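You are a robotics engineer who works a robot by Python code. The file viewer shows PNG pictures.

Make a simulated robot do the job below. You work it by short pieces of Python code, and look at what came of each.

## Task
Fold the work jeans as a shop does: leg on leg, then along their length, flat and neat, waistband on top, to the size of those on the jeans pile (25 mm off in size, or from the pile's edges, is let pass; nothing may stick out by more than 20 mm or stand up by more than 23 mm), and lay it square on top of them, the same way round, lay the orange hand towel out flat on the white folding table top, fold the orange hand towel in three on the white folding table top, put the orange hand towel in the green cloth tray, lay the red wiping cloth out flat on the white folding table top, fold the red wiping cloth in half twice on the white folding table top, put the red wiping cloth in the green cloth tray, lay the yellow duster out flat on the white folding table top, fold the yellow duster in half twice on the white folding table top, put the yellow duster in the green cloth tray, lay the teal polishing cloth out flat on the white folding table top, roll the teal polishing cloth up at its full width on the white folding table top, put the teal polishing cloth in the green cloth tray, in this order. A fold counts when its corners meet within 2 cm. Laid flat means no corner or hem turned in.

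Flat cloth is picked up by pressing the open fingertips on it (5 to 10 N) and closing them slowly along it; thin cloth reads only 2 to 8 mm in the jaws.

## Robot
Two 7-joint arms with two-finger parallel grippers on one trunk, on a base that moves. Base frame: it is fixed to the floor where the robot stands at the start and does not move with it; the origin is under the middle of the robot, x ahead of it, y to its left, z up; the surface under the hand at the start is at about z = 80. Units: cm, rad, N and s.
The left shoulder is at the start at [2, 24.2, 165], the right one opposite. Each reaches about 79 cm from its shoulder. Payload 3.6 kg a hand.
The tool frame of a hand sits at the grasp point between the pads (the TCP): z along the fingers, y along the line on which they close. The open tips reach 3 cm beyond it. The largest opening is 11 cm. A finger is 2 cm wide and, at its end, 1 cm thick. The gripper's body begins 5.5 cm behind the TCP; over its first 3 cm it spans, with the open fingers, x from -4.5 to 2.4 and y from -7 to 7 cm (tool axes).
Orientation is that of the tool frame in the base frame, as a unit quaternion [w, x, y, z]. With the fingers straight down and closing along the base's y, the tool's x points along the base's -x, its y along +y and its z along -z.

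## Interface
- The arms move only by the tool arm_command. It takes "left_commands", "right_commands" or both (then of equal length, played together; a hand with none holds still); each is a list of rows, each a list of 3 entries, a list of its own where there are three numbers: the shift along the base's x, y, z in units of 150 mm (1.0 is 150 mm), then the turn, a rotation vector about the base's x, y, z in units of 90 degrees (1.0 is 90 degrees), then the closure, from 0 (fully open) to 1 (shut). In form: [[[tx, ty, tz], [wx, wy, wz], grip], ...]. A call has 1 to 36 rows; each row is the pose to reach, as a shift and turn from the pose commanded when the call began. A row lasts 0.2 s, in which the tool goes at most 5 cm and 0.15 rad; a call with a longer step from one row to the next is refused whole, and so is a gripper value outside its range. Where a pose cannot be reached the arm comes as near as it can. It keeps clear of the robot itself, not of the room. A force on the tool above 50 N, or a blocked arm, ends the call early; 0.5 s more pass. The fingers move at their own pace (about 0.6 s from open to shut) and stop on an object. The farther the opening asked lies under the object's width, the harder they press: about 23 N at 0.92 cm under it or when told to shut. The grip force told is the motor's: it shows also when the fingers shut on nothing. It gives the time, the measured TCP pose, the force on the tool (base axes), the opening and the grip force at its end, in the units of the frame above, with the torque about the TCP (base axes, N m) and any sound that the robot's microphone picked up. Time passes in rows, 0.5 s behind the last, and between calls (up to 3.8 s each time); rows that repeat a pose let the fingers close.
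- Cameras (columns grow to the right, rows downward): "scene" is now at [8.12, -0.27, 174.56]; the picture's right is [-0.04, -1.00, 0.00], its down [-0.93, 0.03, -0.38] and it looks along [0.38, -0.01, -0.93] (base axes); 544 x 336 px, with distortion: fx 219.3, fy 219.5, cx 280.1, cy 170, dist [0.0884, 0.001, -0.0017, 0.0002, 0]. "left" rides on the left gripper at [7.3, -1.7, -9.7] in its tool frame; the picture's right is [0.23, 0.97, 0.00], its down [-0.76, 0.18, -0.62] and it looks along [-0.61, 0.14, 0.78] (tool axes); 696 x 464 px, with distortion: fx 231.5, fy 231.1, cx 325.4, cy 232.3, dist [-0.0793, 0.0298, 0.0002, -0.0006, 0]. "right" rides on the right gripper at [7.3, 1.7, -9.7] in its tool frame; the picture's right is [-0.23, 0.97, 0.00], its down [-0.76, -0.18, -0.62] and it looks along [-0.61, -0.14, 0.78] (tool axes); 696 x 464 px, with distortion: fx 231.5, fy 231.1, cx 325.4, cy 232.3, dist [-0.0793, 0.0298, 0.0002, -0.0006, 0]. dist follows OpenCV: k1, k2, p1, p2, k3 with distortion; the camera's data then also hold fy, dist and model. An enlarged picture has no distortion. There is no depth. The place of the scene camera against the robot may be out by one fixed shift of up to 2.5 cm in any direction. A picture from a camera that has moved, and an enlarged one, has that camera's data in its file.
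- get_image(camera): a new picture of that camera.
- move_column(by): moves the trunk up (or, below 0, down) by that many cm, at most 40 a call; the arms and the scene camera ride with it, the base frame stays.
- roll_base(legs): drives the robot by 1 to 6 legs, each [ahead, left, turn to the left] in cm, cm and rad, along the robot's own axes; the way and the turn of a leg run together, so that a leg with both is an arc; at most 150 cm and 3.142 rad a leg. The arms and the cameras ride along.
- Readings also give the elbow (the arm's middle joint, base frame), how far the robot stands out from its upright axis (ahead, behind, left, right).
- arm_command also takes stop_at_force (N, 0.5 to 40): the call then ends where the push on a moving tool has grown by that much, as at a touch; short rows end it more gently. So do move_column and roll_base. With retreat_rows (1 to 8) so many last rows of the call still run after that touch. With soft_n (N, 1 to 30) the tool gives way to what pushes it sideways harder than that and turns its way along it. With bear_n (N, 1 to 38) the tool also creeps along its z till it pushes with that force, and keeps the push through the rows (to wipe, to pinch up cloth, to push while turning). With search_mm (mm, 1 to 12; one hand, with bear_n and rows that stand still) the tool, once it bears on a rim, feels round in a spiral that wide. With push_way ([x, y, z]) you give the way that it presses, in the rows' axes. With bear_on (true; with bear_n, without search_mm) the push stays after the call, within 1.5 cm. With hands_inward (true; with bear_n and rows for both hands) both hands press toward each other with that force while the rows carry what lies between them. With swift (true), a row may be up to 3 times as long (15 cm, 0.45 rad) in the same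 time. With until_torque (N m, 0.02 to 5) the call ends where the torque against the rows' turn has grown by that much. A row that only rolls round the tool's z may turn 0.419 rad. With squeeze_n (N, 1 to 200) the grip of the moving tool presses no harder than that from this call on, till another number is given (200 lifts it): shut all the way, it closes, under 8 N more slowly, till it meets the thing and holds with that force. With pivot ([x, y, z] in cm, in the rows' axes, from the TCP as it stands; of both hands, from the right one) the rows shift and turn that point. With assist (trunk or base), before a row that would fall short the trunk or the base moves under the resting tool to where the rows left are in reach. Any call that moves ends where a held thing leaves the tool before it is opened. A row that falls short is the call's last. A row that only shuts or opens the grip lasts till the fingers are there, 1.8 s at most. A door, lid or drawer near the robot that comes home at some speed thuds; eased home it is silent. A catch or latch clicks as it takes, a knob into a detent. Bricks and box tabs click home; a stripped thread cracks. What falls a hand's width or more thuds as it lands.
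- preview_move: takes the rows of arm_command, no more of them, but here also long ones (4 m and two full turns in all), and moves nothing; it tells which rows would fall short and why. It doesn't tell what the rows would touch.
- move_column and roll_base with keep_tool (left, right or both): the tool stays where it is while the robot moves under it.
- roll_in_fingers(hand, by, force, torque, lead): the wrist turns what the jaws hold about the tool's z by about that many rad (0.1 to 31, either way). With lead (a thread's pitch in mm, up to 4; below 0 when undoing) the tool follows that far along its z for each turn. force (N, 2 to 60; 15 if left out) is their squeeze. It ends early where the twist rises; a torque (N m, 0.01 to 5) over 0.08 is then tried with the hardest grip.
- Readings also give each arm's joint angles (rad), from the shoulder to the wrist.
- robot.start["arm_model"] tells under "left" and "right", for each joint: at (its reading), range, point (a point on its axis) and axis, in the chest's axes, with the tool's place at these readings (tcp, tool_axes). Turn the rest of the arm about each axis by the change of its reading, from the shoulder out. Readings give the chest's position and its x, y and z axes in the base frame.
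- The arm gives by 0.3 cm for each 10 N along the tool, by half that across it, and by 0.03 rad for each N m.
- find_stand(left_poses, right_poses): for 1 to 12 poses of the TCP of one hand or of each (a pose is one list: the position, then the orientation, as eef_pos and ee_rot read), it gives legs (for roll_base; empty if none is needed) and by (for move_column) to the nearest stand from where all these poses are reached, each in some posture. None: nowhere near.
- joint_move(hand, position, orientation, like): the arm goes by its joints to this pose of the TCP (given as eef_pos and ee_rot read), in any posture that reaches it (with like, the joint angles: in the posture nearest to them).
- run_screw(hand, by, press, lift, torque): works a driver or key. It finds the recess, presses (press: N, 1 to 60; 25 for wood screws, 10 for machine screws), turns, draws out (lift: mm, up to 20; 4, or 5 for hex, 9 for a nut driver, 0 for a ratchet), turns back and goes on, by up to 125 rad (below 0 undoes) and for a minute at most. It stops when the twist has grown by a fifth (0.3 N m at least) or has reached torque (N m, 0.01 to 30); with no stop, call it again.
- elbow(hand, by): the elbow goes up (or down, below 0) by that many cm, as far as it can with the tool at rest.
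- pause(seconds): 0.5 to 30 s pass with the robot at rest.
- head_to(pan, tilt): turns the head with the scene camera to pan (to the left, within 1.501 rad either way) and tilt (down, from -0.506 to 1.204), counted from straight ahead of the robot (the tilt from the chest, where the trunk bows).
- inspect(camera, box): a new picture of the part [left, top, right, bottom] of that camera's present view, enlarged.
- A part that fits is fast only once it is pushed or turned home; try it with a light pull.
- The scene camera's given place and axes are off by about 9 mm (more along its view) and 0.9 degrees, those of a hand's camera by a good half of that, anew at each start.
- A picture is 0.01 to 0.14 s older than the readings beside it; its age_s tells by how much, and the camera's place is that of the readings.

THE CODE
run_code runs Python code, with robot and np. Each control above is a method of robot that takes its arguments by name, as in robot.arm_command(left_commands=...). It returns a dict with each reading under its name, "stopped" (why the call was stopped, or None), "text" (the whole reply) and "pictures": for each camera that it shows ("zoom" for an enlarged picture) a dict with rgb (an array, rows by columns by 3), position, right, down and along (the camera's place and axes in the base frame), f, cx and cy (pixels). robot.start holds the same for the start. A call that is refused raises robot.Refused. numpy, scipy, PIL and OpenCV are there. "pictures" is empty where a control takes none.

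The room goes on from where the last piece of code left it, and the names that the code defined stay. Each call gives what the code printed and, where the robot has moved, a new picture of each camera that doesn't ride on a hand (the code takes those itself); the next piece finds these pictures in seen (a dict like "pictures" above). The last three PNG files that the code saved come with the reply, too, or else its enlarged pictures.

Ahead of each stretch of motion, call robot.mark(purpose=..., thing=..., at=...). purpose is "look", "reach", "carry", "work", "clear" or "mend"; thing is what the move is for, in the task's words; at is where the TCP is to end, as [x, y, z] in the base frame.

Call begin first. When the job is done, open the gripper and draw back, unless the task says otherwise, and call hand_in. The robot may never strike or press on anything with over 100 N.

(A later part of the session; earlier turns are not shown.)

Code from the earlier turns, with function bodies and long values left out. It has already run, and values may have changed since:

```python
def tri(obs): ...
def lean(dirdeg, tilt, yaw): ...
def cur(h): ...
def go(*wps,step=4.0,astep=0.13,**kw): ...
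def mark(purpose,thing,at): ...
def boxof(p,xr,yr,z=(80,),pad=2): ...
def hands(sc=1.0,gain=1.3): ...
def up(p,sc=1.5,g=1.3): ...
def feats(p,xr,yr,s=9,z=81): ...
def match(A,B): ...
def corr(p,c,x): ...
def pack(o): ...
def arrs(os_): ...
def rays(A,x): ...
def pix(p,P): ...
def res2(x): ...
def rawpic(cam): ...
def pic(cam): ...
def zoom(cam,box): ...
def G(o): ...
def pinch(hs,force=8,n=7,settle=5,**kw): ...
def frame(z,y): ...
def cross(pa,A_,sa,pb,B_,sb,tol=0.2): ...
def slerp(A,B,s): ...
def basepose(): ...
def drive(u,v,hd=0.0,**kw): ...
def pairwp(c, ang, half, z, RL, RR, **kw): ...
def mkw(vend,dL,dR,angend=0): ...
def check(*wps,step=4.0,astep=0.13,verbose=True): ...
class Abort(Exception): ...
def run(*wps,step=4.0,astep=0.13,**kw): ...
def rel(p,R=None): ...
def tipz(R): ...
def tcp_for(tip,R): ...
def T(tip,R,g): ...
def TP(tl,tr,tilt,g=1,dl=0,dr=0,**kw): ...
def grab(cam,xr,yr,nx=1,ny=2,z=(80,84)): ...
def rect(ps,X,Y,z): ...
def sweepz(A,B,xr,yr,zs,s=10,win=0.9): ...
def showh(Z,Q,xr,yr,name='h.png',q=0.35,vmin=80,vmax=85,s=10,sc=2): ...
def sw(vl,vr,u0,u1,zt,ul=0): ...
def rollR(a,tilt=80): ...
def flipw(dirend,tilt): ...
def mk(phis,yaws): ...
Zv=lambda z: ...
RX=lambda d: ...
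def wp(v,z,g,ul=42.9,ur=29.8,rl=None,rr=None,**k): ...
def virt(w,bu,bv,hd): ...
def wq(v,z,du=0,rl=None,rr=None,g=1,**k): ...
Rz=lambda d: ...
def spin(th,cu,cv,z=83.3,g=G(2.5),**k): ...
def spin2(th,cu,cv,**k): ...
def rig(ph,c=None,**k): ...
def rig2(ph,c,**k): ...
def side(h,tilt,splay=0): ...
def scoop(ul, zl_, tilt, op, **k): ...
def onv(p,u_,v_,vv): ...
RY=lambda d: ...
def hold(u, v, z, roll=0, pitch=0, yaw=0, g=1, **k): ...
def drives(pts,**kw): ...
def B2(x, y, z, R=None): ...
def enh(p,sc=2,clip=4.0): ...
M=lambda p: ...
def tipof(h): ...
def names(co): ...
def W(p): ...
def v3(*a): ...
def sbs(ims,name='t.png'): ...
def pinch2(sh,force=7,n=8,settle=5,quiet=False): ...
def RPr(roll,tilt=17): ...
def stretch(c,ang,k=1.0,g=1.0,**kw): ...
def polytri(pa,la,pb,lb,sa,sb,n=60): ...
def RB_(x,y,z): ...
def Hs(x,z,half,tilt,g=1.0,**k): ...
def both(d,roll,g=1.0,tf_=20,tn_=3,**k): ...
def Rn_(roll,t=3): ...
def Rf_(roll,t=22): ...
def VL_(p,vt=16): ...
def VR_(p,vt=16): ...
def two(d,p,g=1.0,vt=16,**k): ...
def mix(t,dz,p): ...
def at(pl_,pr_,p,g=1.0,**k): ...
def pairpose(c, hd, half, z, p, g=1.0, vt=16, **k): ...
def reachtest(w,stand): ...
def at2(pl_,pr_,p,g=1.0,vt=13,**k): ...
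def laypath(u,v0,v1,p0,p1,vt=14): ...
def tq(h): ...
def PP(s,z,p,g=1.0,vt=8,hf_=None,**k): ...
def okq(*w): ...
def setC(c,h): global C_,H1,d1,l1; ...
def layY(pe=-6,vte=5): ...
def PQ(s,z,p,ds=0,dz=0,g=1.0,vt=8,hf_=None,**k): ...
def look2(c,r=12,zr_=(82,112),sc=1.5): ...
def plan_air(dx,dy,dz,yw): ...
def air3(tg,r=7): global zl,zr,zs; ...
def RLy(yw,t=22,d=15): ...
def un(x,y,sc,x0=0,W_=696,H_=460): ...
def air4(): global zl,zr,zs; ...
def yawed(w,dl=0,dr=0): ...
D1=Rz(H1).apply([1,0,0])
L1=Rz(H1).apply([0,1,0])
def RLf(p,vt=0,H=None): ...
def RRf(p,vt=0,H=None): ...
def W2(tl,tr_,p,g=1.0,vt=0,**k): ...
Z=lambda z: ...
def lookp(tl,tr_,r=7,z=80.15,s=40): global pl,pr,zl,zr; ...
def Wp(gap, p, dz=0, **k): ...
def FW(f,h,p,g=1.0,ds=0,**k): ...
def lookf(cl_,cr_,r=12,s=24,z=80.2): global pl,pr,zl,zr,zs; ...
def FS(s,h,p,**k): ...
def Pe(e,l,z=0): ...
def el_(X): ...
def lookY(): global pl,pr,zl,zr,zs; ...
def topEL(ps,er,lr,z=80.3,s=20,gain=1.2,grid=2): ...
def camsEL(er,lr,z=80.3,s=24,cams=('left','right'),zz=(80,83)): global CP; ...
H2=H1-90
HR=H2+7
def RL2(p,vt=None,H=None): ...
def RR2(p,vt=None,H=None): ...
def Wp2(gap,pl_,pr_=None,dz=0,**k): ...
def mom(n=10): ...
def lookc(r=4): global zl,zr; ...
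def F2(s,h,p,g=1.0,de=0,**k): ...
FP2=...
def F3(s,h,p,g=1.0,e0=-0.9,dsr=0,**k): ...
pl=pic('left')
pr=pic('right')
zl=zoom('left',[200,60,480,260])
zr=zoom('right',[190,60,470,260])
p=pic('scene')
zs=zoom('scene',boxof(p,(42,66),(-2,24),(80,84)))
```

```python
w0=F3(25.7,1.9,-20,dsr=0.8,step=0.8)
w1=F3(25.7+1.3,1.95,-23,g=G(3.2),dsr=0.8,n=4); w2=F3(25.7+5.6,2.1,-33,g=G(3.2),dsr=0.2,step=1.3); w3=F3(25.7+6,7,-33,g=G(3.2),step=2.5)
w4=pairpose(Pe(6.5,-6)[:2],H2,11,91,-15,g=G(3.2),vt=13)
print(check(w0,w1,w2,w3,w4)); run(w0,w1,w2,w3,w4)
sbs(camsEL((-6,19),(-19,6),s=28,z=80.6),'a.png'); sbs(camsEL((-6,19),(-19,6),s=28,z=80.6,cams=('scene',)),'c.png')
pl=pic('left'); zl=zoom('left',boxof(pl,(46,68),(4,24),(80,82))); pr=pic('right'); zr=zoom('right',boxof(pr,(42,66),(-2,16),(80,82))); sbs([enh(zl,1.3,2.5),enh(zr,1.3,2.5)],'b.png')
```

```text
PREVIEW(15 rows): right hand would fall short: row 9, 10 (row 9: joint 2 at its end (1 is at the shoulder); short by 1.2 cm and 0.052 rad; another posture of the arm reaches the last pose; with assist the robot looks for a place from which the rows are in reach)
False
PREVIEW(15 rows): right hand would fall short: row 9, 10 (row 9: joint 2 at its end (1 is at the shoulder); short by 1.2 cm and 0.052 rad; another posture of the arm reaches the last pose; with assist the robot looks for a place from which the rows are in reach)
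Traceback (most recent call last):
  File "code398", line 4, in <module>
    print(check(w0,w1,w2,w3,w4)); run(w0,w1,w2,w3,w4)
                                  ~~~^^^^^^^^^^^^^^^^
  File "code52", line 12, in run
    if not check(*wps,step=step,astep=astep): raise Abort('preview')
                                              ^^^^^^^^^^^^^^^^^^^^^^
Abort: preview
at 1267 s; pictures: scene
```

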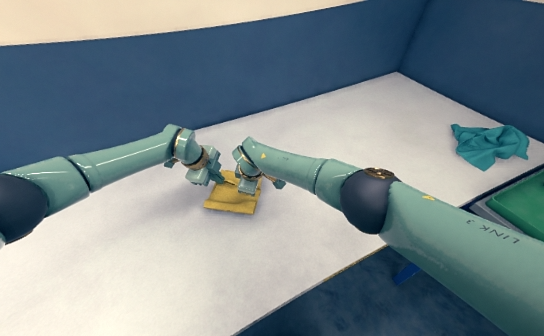

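```python
def F4(s,h,p,g=1.0,e0=-0.9,dsr=0,vr=11,**k):
    return dict(left=T(Pe(2.2+e0,16-s,80+h),RL2(p),g),right=T(Pe(12.6+e0,16-s-dsr,80+h),RR2(p,vr,H=H2),g),**k)
w0=F4(25.7,1.9,-19,dsr=0.8,vr=13,step=0.8)
w1=F4(25.7+1.3,1.95,-21,g=G(3.2),dsr=0.8,vr=17,n=4); w2=F4(25.7+5.6,2.1,-27,g=G(3.2),dsr=0.2,vr=24,step=1.3); w3=F4(25.7+5.8,7,-27,g=G(3.2),vr=24,step=2.5)
w4=pairpose(Pe(6.5,-6)[:2],H2,11,91,-15,g=G(3.2),vt=16)
run(w0,w1,w2,w3,w4)
def lookS():
    global zl,zr,zs
    sbs(camsEL((-6,19),(-19,6),s=28,z=80.6),'a.png'); zl,zr=CP['left'],CP['right']; sbs(camsEL((-6,19),(-19,6),s=28,z=80.6,cams=('scene',)),'c.png'); zs=CP['scene']
    sbs([enh(zl,1.3,2.5),enh(zr,1.3,2.5)],'b.png')
lookS()
```

```text
> stops so far: 1
left p [59.8 21.2 93.8] z [ 0.02 -0.37 -0.93] y [ 0.74 -0.62  0.26] F [ 0.1 -0.5 -0.3] open 3.14 gf 0.1 q [ 1.25  0.78 -1.4   1.28 -1.93  1.25  1.37] elb [ 41.  50. 118.]
right p [44.9  2.9 93.6] z [ 0.37  0.04 -0.93] y [-0.74  0.61 -0.26] F [-0.5  0.2 -0.5] open 3.22 gf 0.0 q [ 1.28  0.15 -1.55  1.39 -2.58  1.39  2.69] elb [ 16. -16. 115.]
base [-3.2 22.2] -0.456 chest [ -0.5  20.6 126.9] stands [61.9, 29.6, 50.9, 32.0] t 1270.5 stopped None
at 1270 s; pictures: scene, a.png, c.png, b.png
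```

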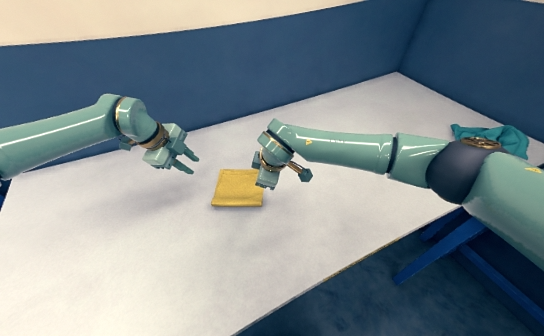

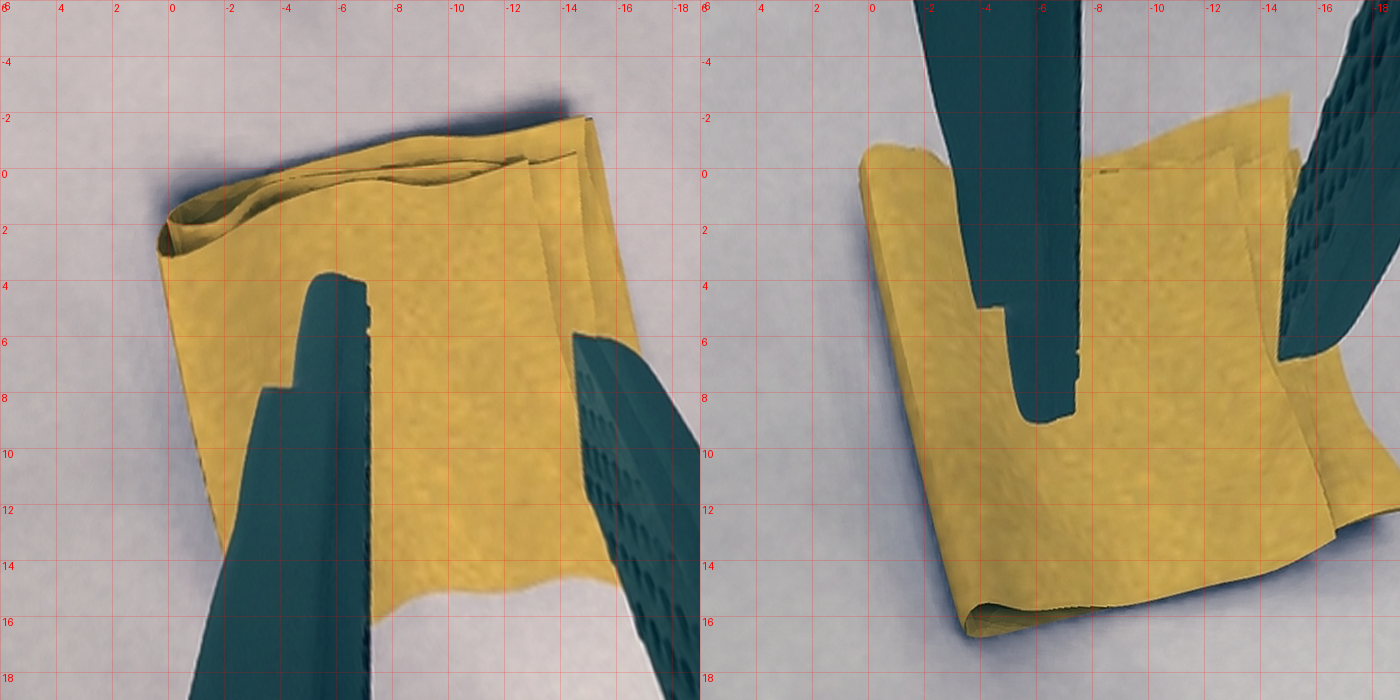

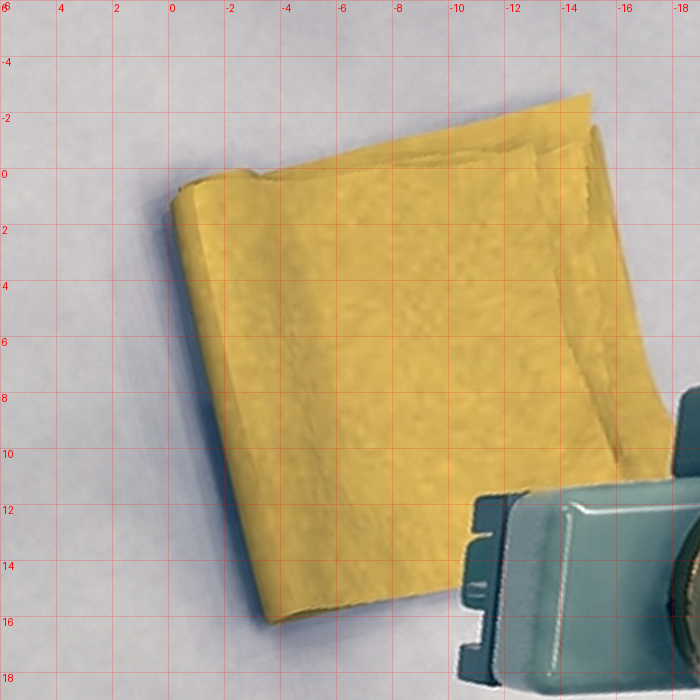

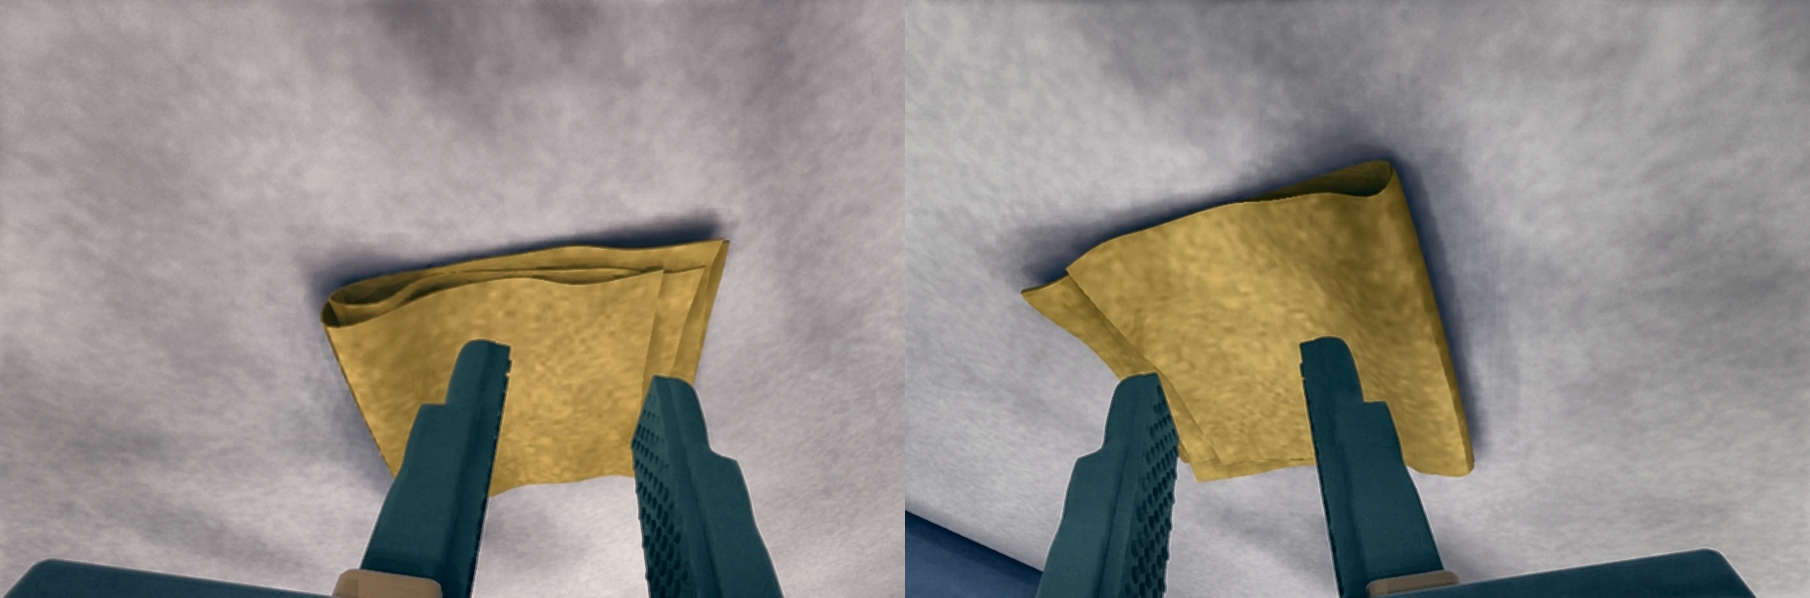

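```python
HT=-10.0; DT=Rz(HT).apply([1,0,0]); OT=6.0
front=Pe(-1.35,-14.95); ctr=front-DT*(OT/2+0.4)
for stand in [(-3,13,-28),(-2,12,-20),(-2,8,-20),(-1.5,6,-15),(-2.5,16,-24),(-1,4,-10)]:
    r1=[reachtest(dict(left=T(ctr+Z(80.4),Rz(HT)*RY(1.8)*lean(-90,v_,270),1.0)),stand)[:22] for v_ in (0,10)]
    r2=reachtest(pairpose(Pe(8.3,-2.8)[:2],-29,5.6,80.5,-4,vt=13),stand)[:90]
    print(stand,r1,r2)
```

```text
(-3, 13, -28) ['every row is in reach', 'every row is in reach'] right hand would fall short: row 1 (row 1: joint 2 at its end (1 is at the shoulder); shor
(-2, 12, -20) ['every row is in reach', 'every row is in reach'] every row is in reach
(-2, 8, -20) ['every row is in reach', 'every row is in reach'] every row is in reach
(-1.5, 6, -15) ['every row is in reach', 'every row is in reach'] every row is in reach
(-2.5, 16, -24) ['every row is in reach', 'every row is in reach'] every row is in reach
(-1, 4, -10) ['left hand would fall s', 'every row is in reach'] every row is in reach
at 1270 s; pictures: scene
```

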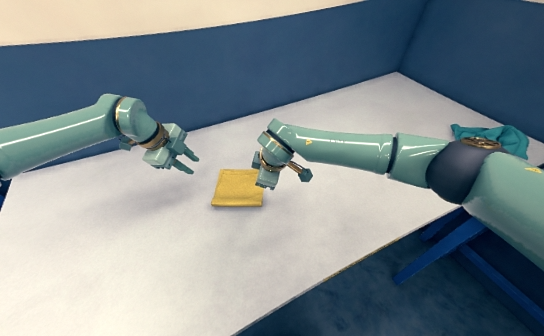

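```python
mark('work','yellow duster',ctr+Z(83.5))
drive(-2,10,-20)
def WT(gap,p,z,**k):
    R_=Rz(HT)*RY(p)*lean(-90,0,270); ax=R_.as_matrix()[:,1]
    return dict(left=T(front+Z(z)-ax*(gap/2+0.4),R_,G(gap)),**k)
w=WT(OT,1.8,85); w['right']=T(v3(43,1,89),RR2(-4,15,-29),G(3.8))
run(w,WT(OT,1.8,81.7,step=1.5,right=())); print(el_(tipof('left')))
sbs(camsEL((-6,6),(-19,-6),s=50,z=80.4,cams=('left','right')),'a.png'); sbs([enh(CP['left'],1.3,2.5),enh(CP['right'],1.3,2.5)],'b.png')
```

```text
left p [60.7 15.6 93.8] z [ 0.06 -0.37 -0.93] y [ 0.8  -0.54  0.26] F [ 0.4 -0.   0. ] open 3.14 gf 0.1 q [ 1.25  0.78 -1.4   1.28 -1.93  1.25  1.37] elb [ 39.  42. 118.]
right p [47.9 -4.  93.6] z [ 0.35  0.09 -0.93] y [-0.81  0.53 -0.26] F [-0.2 -0.7 -0.5] open 3.22 gf 0.0 q [ 1.28  0.15 -1.55  1.38 -2.57  1.39  2.68] elb [ 21. -26. 115.]
base [-2.1 10.1] -0.351 chest [  0.9   8.8 126.9] stands [61.9, 32.1, 50.9, 32.0] t 1272.2 stopped None
  > stops so far: 1
left p [61.3 12.6 84.7] z [-0.03 -0.   -1.  ] y [ 0.98 -0.17 -0.03] F [ 0.6 -0.6 -0.8] open 6.0 gf 0.1 q [ 1.25  0.31 -1.57  0.64 -2.1   1.44  1.68] elb [ 40.  28. 115.]
right p [42.3  0.4 91.8] z [ 0.19  0.19 -0.96] y [-0.87  0.49 -0.08] F [ 0.   0.1 -0.7] open 3.8 gf 0.1 q [ 1.22  0.14 -1.54  1.46 -2.47  1.45  2.65] elb [ 20. -26. 114.]
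base [-2.1 10.1] -0.351 chest [  0.9   8.8 127. ] stands [64.9, 32.1, 36.9, 31.3] t 1274.8 stopped None
[  0.4 -11.9   1.7]
at 1275 s; pictures: scene, a.png, b.png
```

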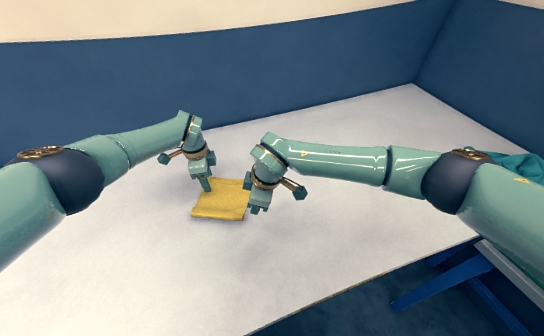

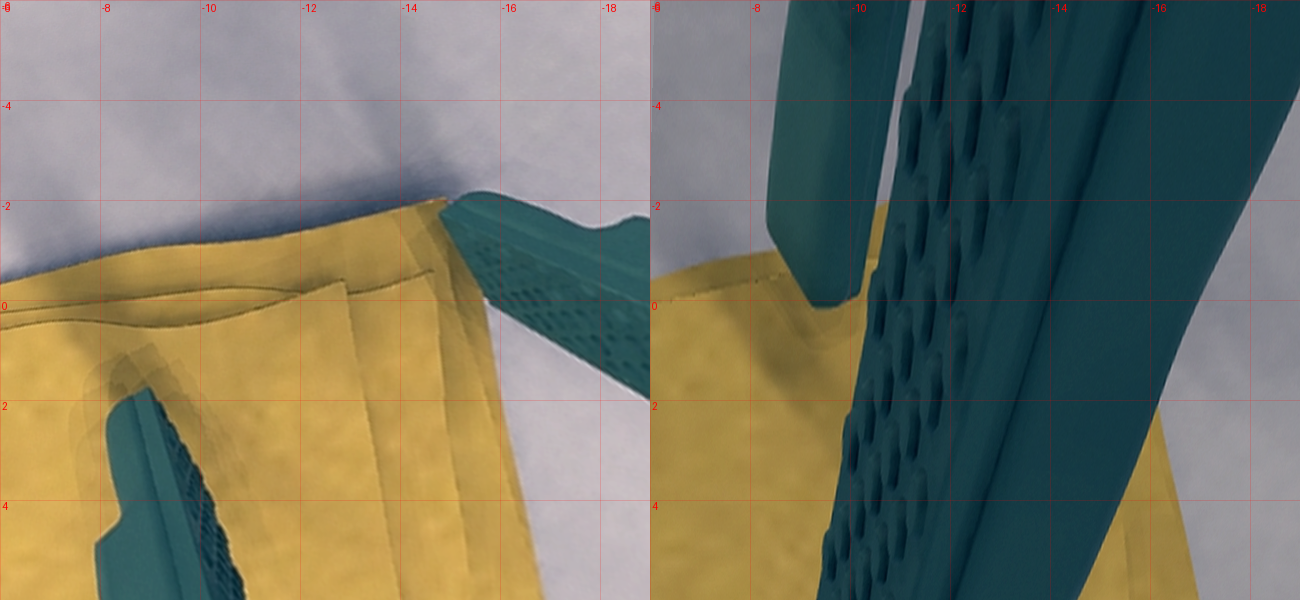

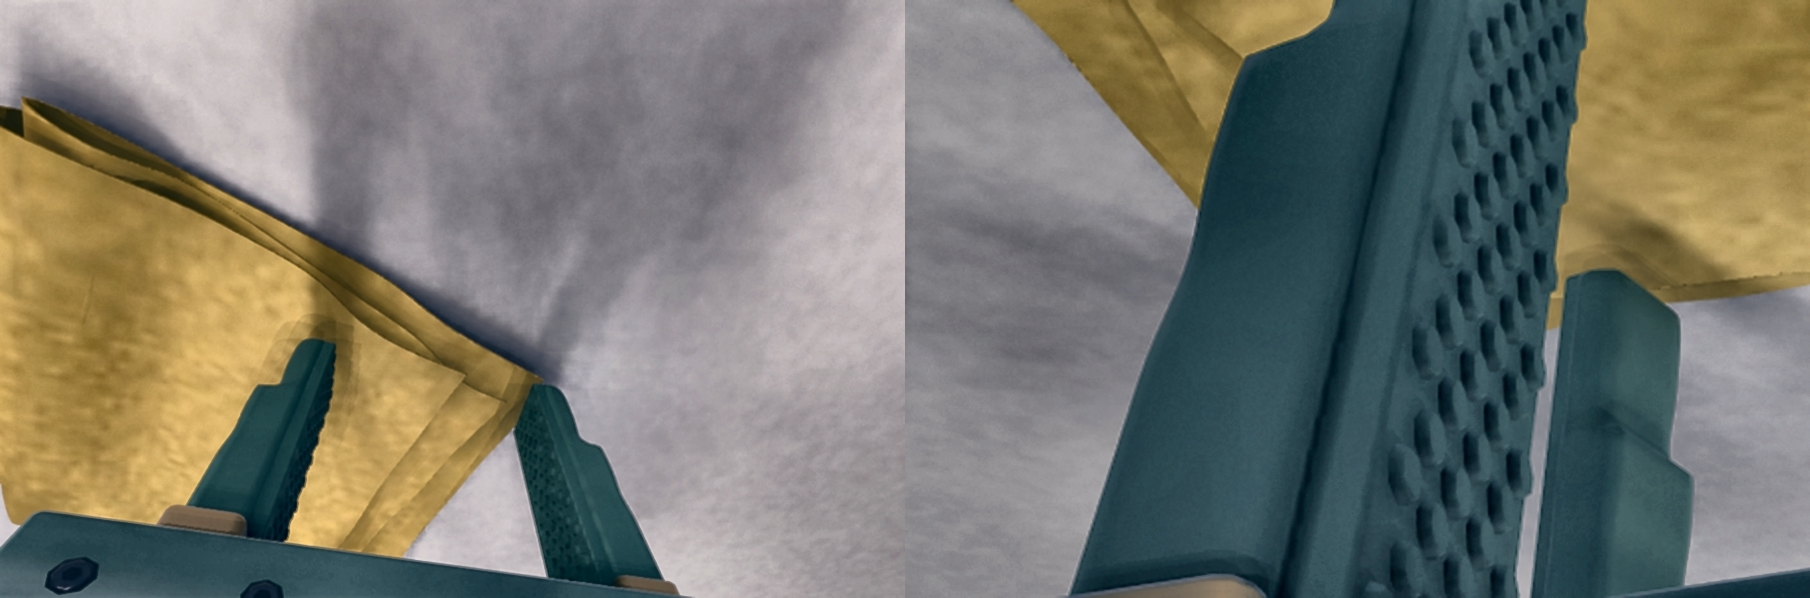

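```python
front=front-0.15*DT
go(WT(OT,1.7,80.6,n=2))
go(WT(OT,1.7,80.6,n=4),WT(OT-1.7,1.7,80.6,n=8),bear_n=5); print(el_(tipof('left')),tq('left'))
sbs(camsEL((-6,8),(-19,2),s=40,z=80.4,cams=('left',)),'a.png'); sbs([enh(CP['left'],1.5,2.5)],'b.png')
```

```text
> stops so far: 1
left p [61.3 12.5 83.7] z [-0.03  0.01 -1.  ] y [ 0.99 -0.17 -0.03] F [-1.3 -0.4 -0.2] open 6.0 gf 0.0 q [ 1.23  0.28 -1.57  0.58 -2.1   1.42  1.66] elb [ 39.  27. 114.]
right p [42.3  0.4 91.8] z [ 0.19  0.19 -0.96] y [-0.87  0.49 -0.08] F [-0.2  0.3 -0.6] open 3.8 gf 0.0 q [ 1.22  0.14 -1.54  1.46 -2.47  1.45  2.65] elb [ 20. -26. 114.]
base [-2.1 10.1] -0.351 chest [  0.9   8.8 127. ] stands [64.7, 32.1, 35.9, 31.3] t 1275.5 stopped None
  > stops so far: 1
left p [61.9 12.3 83.2] z [-0.04  0.01 -1.  ] y [ 0.98 -0.18 -0.04] F [-1.8  0.8  4.8] open 4.27 gf 0.5 q [ 1.23  0.17 -1.54  0.34 -2.06  1.41  1.52] elb [ 38.  23. 114.]
right p [42.3  0.4 91.8] z [ 0.19  0.19 -0.96] y [-0.87  0.49 -0.08] F [-0.2  0.5 -0.3] open 3.8 gf 0.0 q [ 1.22  0.14 -1.54  1.46 -2.47  1.45  2.64] elb [ 21. -25. 114.]
base [-2.1 10.1] -0.351 chest [  0.8   8.8 127. ] stands [65.5, 32.1, 34.0, 31.3] t 1278.4 stopped None
[  0.2 -12.6   0.2] [ 0.    0.   -0.01]
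at 1279 s; pictures: scene, a.png, b.png
```

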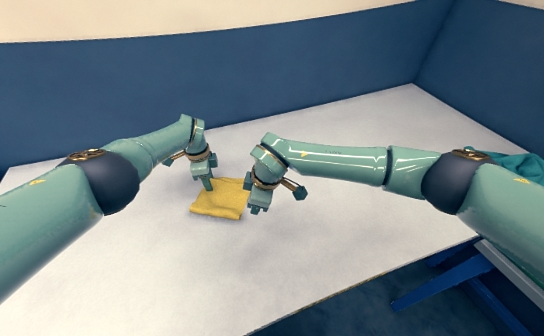

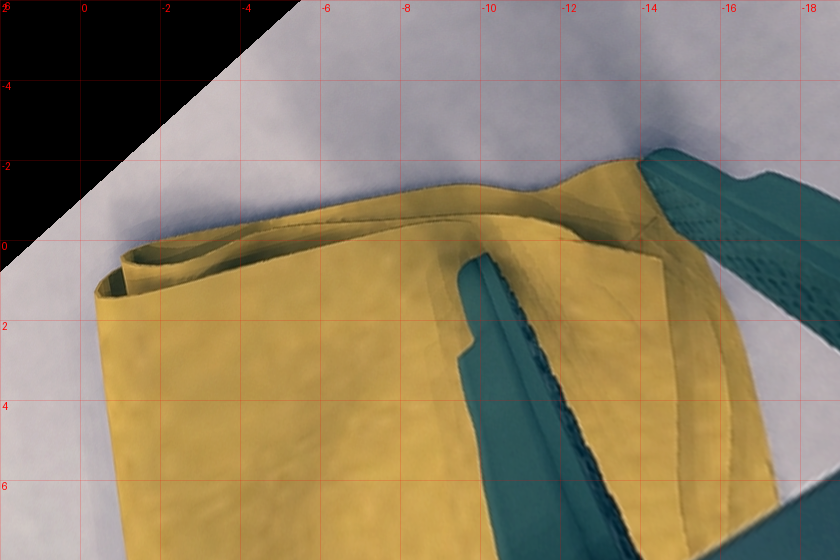

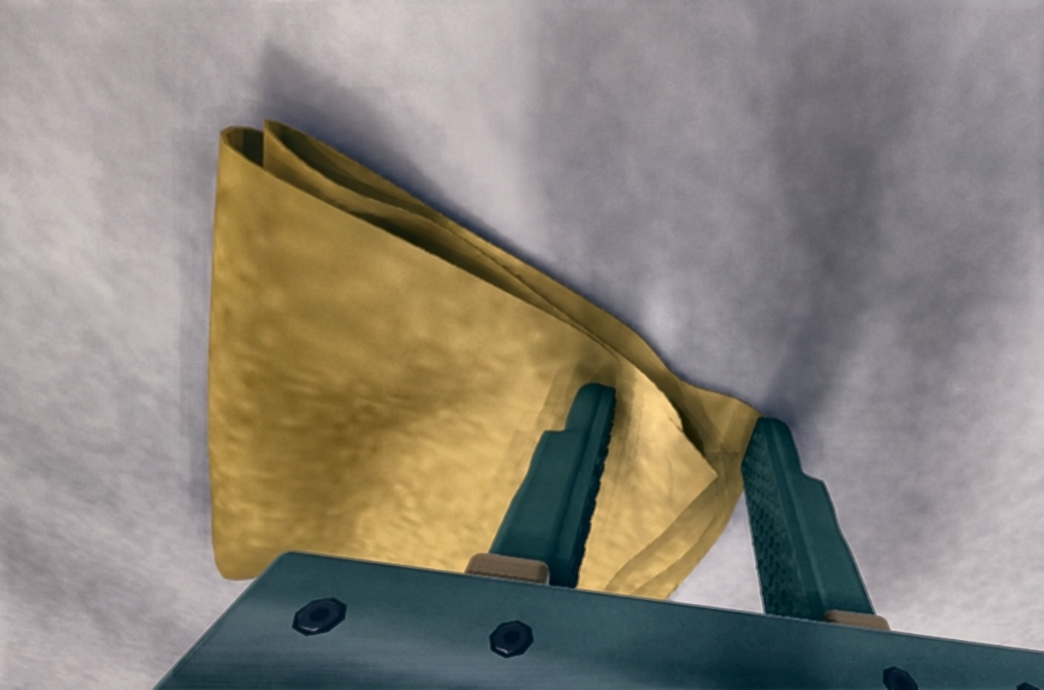

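```python
w=WT(OT-1.7,1.7,81.8,step=1.0)
w2=dict(left=T(Pe(1,-9,88),Rz(-25)*RY(-5)*lean(-90,10,270),G(3.6)))
run(w,w2); lookS()
```

```text
> stops so far: 1
left p [58.8 14.7 90.8] z [ 0.01 -0.19 -0.98] y [ 0.9  -0.42  0.09] F [-0.2  0.9 -1.2] open 3.57 gf 0.0 q [ 1.28  0.68 -1.5   1.25 -2.07  1.36  1.64] elb [ 40.  39. 117.]
right p [42.3  0.4 91.8] z [ 0.19  0.19 -0.96] y [-0.87  0.49 -0.08] F [ 0.5 -0.2 -0.3] open 3.8 gf 0.0 q [ 1.22  0.14 -1.54  1.46 -2.47  1.45  2.64] elb [ 21. -25. 114.]
base [-2.1 10.1] -0.351 chest [  0.9   8.8 127. ] stands [60.8, 32.1, 48.3, 31.3] t 1280.0 stopped None
at 1280 s; pictures: scene, a.png, c.png, b.png
```

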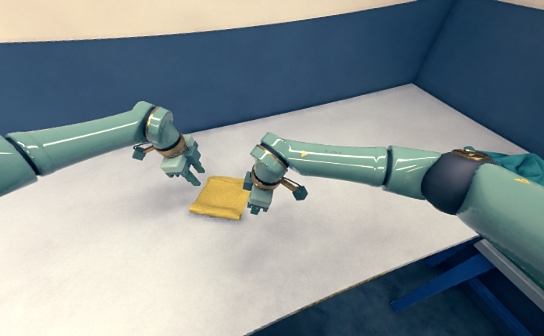

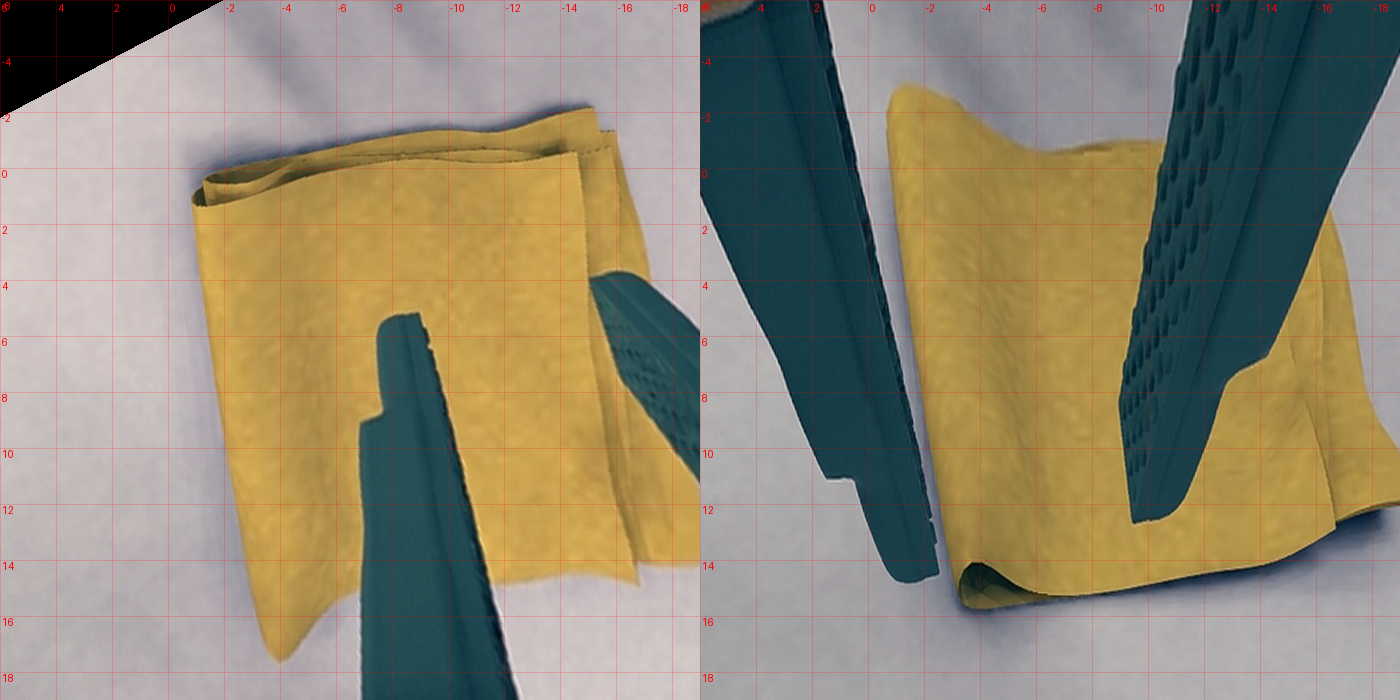

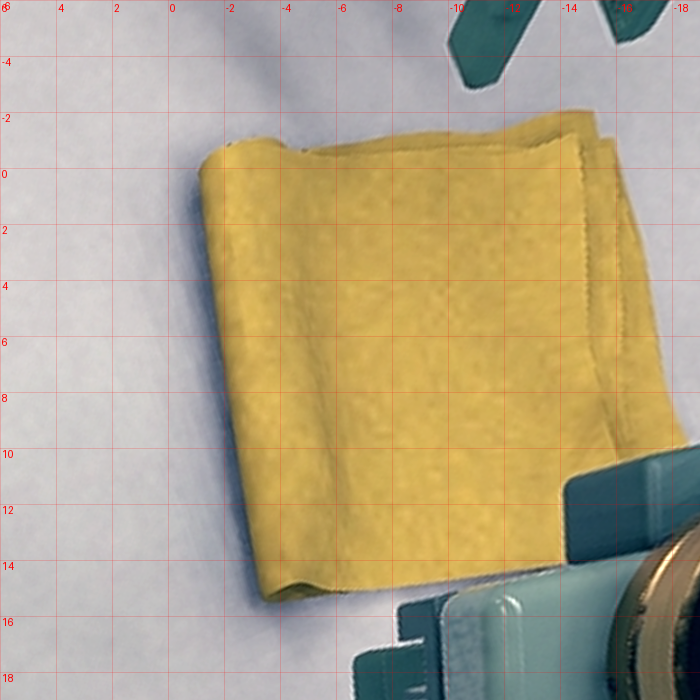

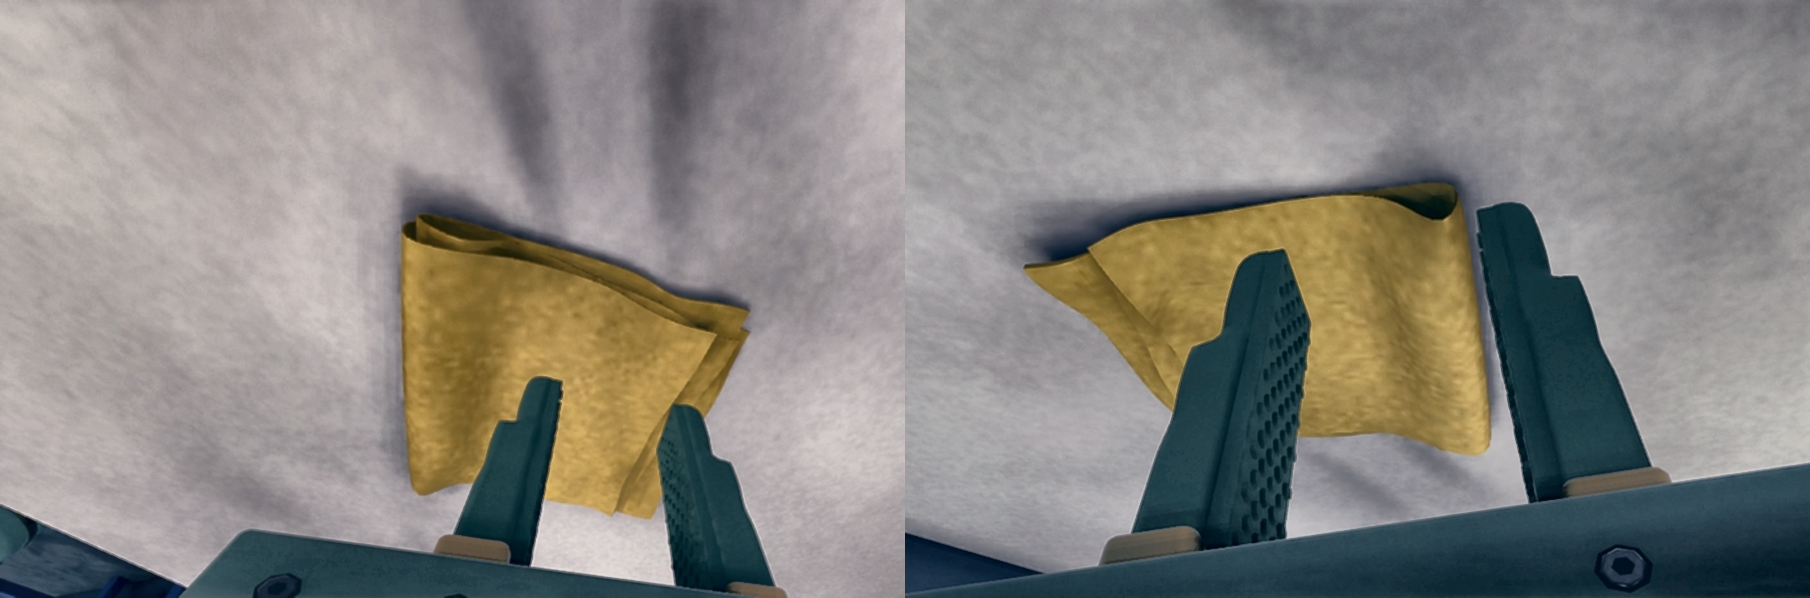

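```python
pl=pic('left'); p=pic('scene'); pr=pic('right')
def zbox(cam,q,c,r=2.6): return zoom(cam,boxof(q,(c[0]-r,c[0]+r),(c[1]-r,c[1]+r),(80,82)))
c1=Pe(-1,-15); c2=Pe(13,-17.3)
zl1=zbox('left',pl,c1); zs1=zbox('scene',p,c1,3.5); zl2=zbox('left',pl,c2,3.5); zr2=zbox('right',pr,c2,3)
sbs([enh(zl1,1.3,3),enh(zs1,1.7,3)],'a.png'); sbs([enh(zl2,1.3,3),enh(zr2,1.3,3)],'b.png')
```

```text
at 1280 s; pictures: a.png, b.png
```

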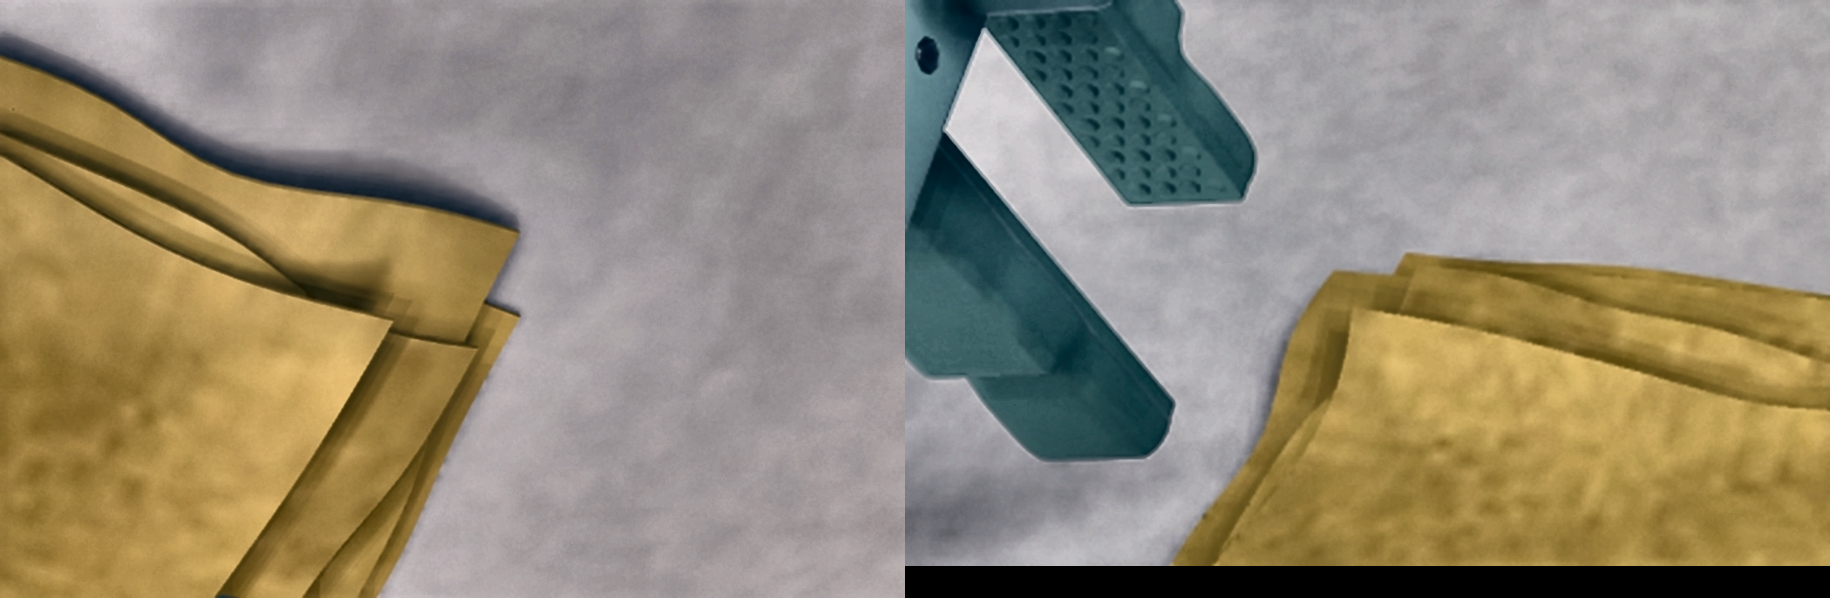

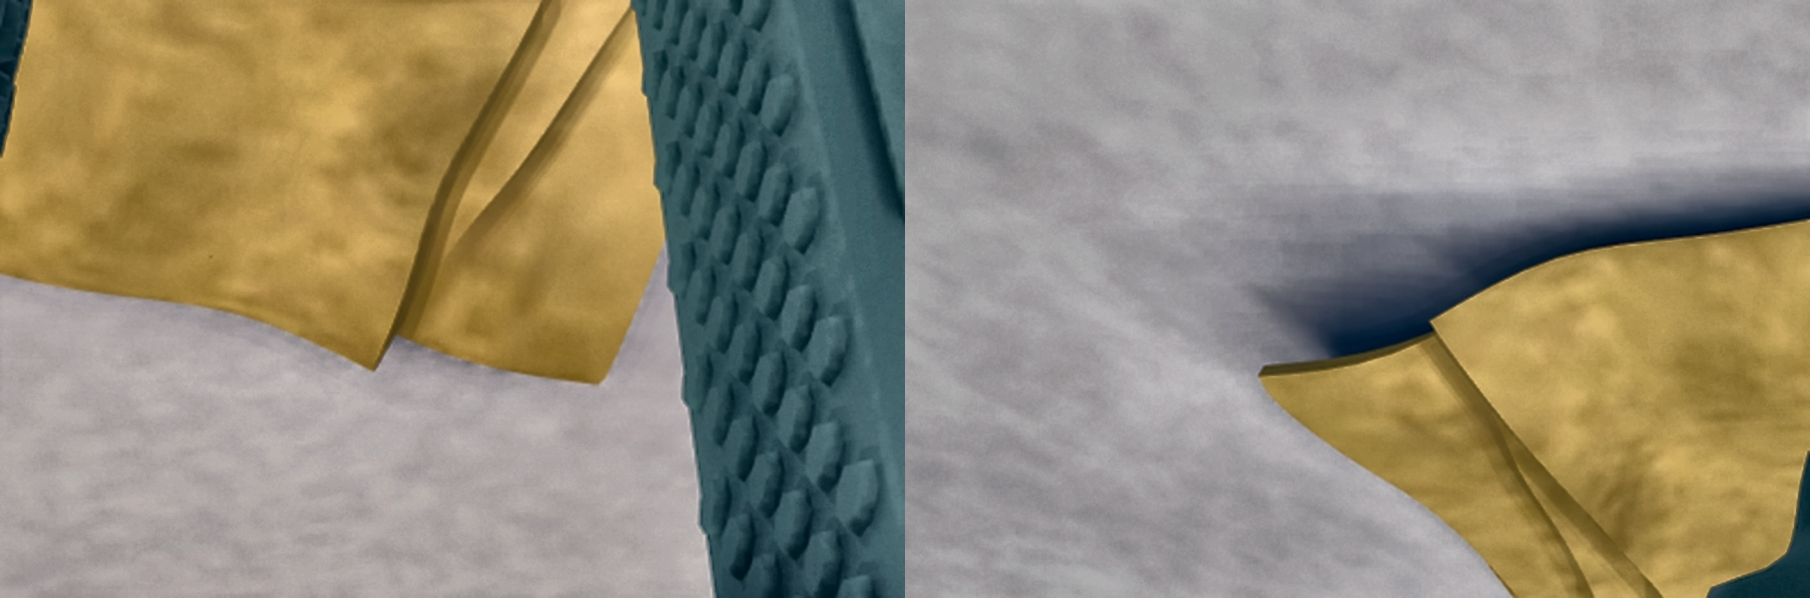

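```python
pts={'L2':((520,232),(1334,271)),'L1':((520,316),(1407,254)),'L3':((476,347),(1414,267)),'L4':((392,321),(1351,309))}
X={k:tri([(zl1,a[0]/1.3,a[1]/1.3),(zs1,(b[0]-905)/1.7,b[1]/1.7)]) for k,(a,b) in pts.items()}
for k in X: print(k,el_(X[k][0]),round(X[k][1][0],2))
for a in X:
    print(a,[round(float(np.linalg.norm(X[a][0]-X[b][0])),2) for b in X])
Ea=tri([(zl2,376/1.3,370/1.3),(zr2,(1431-905)/1.3,320/1.3)]); Eb=tri([(zl2,601/1.3,383/1.3),(zr2,(1260-905)/1.3,373/1.3)])
print(el_(Ea[0]),el_(Eb[0]),Ea[1],Eb[1],np.linalg.norm(Ea[0]-Eb[0]))
```

```text
L2 [ -2.2 -15.3   0.4] 0.05
L1 [ -1.3 -16.2   0.3] 0.04
L3 [ -0.8 -15.7   0.6] 0.05
L4 [ -0.9 -14.1   1.3] 0.06
L2 [0.0, 1.24, 1.45, 1.93]
L1 [1.24, 0.0, 0.7, 2.26]
L3 [1.45, 0.7, 0.0, 1.73]
L4 [1.93, 2.26, 1.73, 0.0]
[ 13.7 -16.2   1.5] [ 12.8 -18.8   1.6] [np.float64(0.06646860452708155), np.float64(0.0664686045270766)] [np.float64(0.06434772569003777), np.float64(0.06434772569002274)] 2.797926477562117
at 1280 s; pictures: none, as the robot has not moved
```

```python
dd=-0.33*(-D1)*(-1)*(-1); dd=0.33*D1-0.944*L1   # toward -e and -l
pF=Pe(8.7,-13.2); pB=Pe(12.0,-3.3)
RF_=lean(-55,22,200); RK_=lean(5,24,70)
w1=dict(left=T(pF+Z(85),RF_,1.0),right=T(pB-1.0*dd+Z(85.5),RK_,1.0),step=3)
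w2=dict(left=T(pF+Z(81.3),RF_,1.0),right=T(pB-0.2*dd+Z(82.9),RK_,1.0),step=1.5)
w3=dict(left=T(pF+Z(80.7),RF_,1.0),right=T(pB+1.9*dd+Z(80.7),RK_,1.0))
w4=dict(left=T(pF+2*dd+Z(80.7),RF_,1.0),right=())
print(check(w1,w2,w3,w4))
run(w1,w2)
s_=cur('left'); go(dict(left=(s_[0]+[0,0,-0.3],s_[1],1.0),n=4),bear_n=2.5,push_way=[0,0,-1],bear_on=True)
print(el_(tipof('left')),el_(tipof('right'))); lookS()
```

```text
True
  > stops so far: 1
left p [56.   6.3 83.9] z [ 0.21 -0.31 -0.93] y [ 0.3  -0.88  0.36] F [ 0.6  0.4 -0.1] open 0.01 gf 17.9 q [ 1.15  0.54 -1.58  1.28 -2.27  0.96  1.29] elb [ 39.  35. 113.]
right p [45.8  9.1 85.7] z [ 0.4   0.04 -0.92] y [-0.86  0.35 -0.36] F [-0.4  1.2  0.8] open 0.0 gf 17.9 q [ 1.12 -0.23 -1.7   1.06 -2.76  1.3   2.72] elb [ 22. -14. 111.]
base [-2.1 10.1] -0.351 chest [  0.9   8.8 127. ] stands [59.2, 32.1, 44.4, 30.6] t 1282.5 stopped None
  > stops so far: 1
left p [56.   6.2 83.5] z [ 0.21 -0.31 -0.93] y [ 0.3  -0.88  0.36] F [-0.4 -0.3  4.2] open 0.01 gf 18.0 q [ 1.14  0.53 -1.58  1.26 -2.27  0.95  1.29] elb [ 39.  35. 113.]
right p [45.8  9.1 85.7] z [ 0.4   0.04 -0.92] y [-0.86  0.35 -0.36] F [ 0.1 -0.5 -0.2] open 0.0 gf 18.3 q [ 1.12 -0.23 -1.7   1.06 -2.76  1.29  2.72] elb [ 22. -14. 111.]
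base [-2.1 10.1] -0.351 chest [  0.8   8.8 127. ] stands [59.2, 32.1, 44.2, 30.6] t 1283.8 stopped None
[  8.8 -13.1   0.7] [12.1 -3.2  3. ]
at 1284 s; pictures: scene, a.png, c.png, b.png
```

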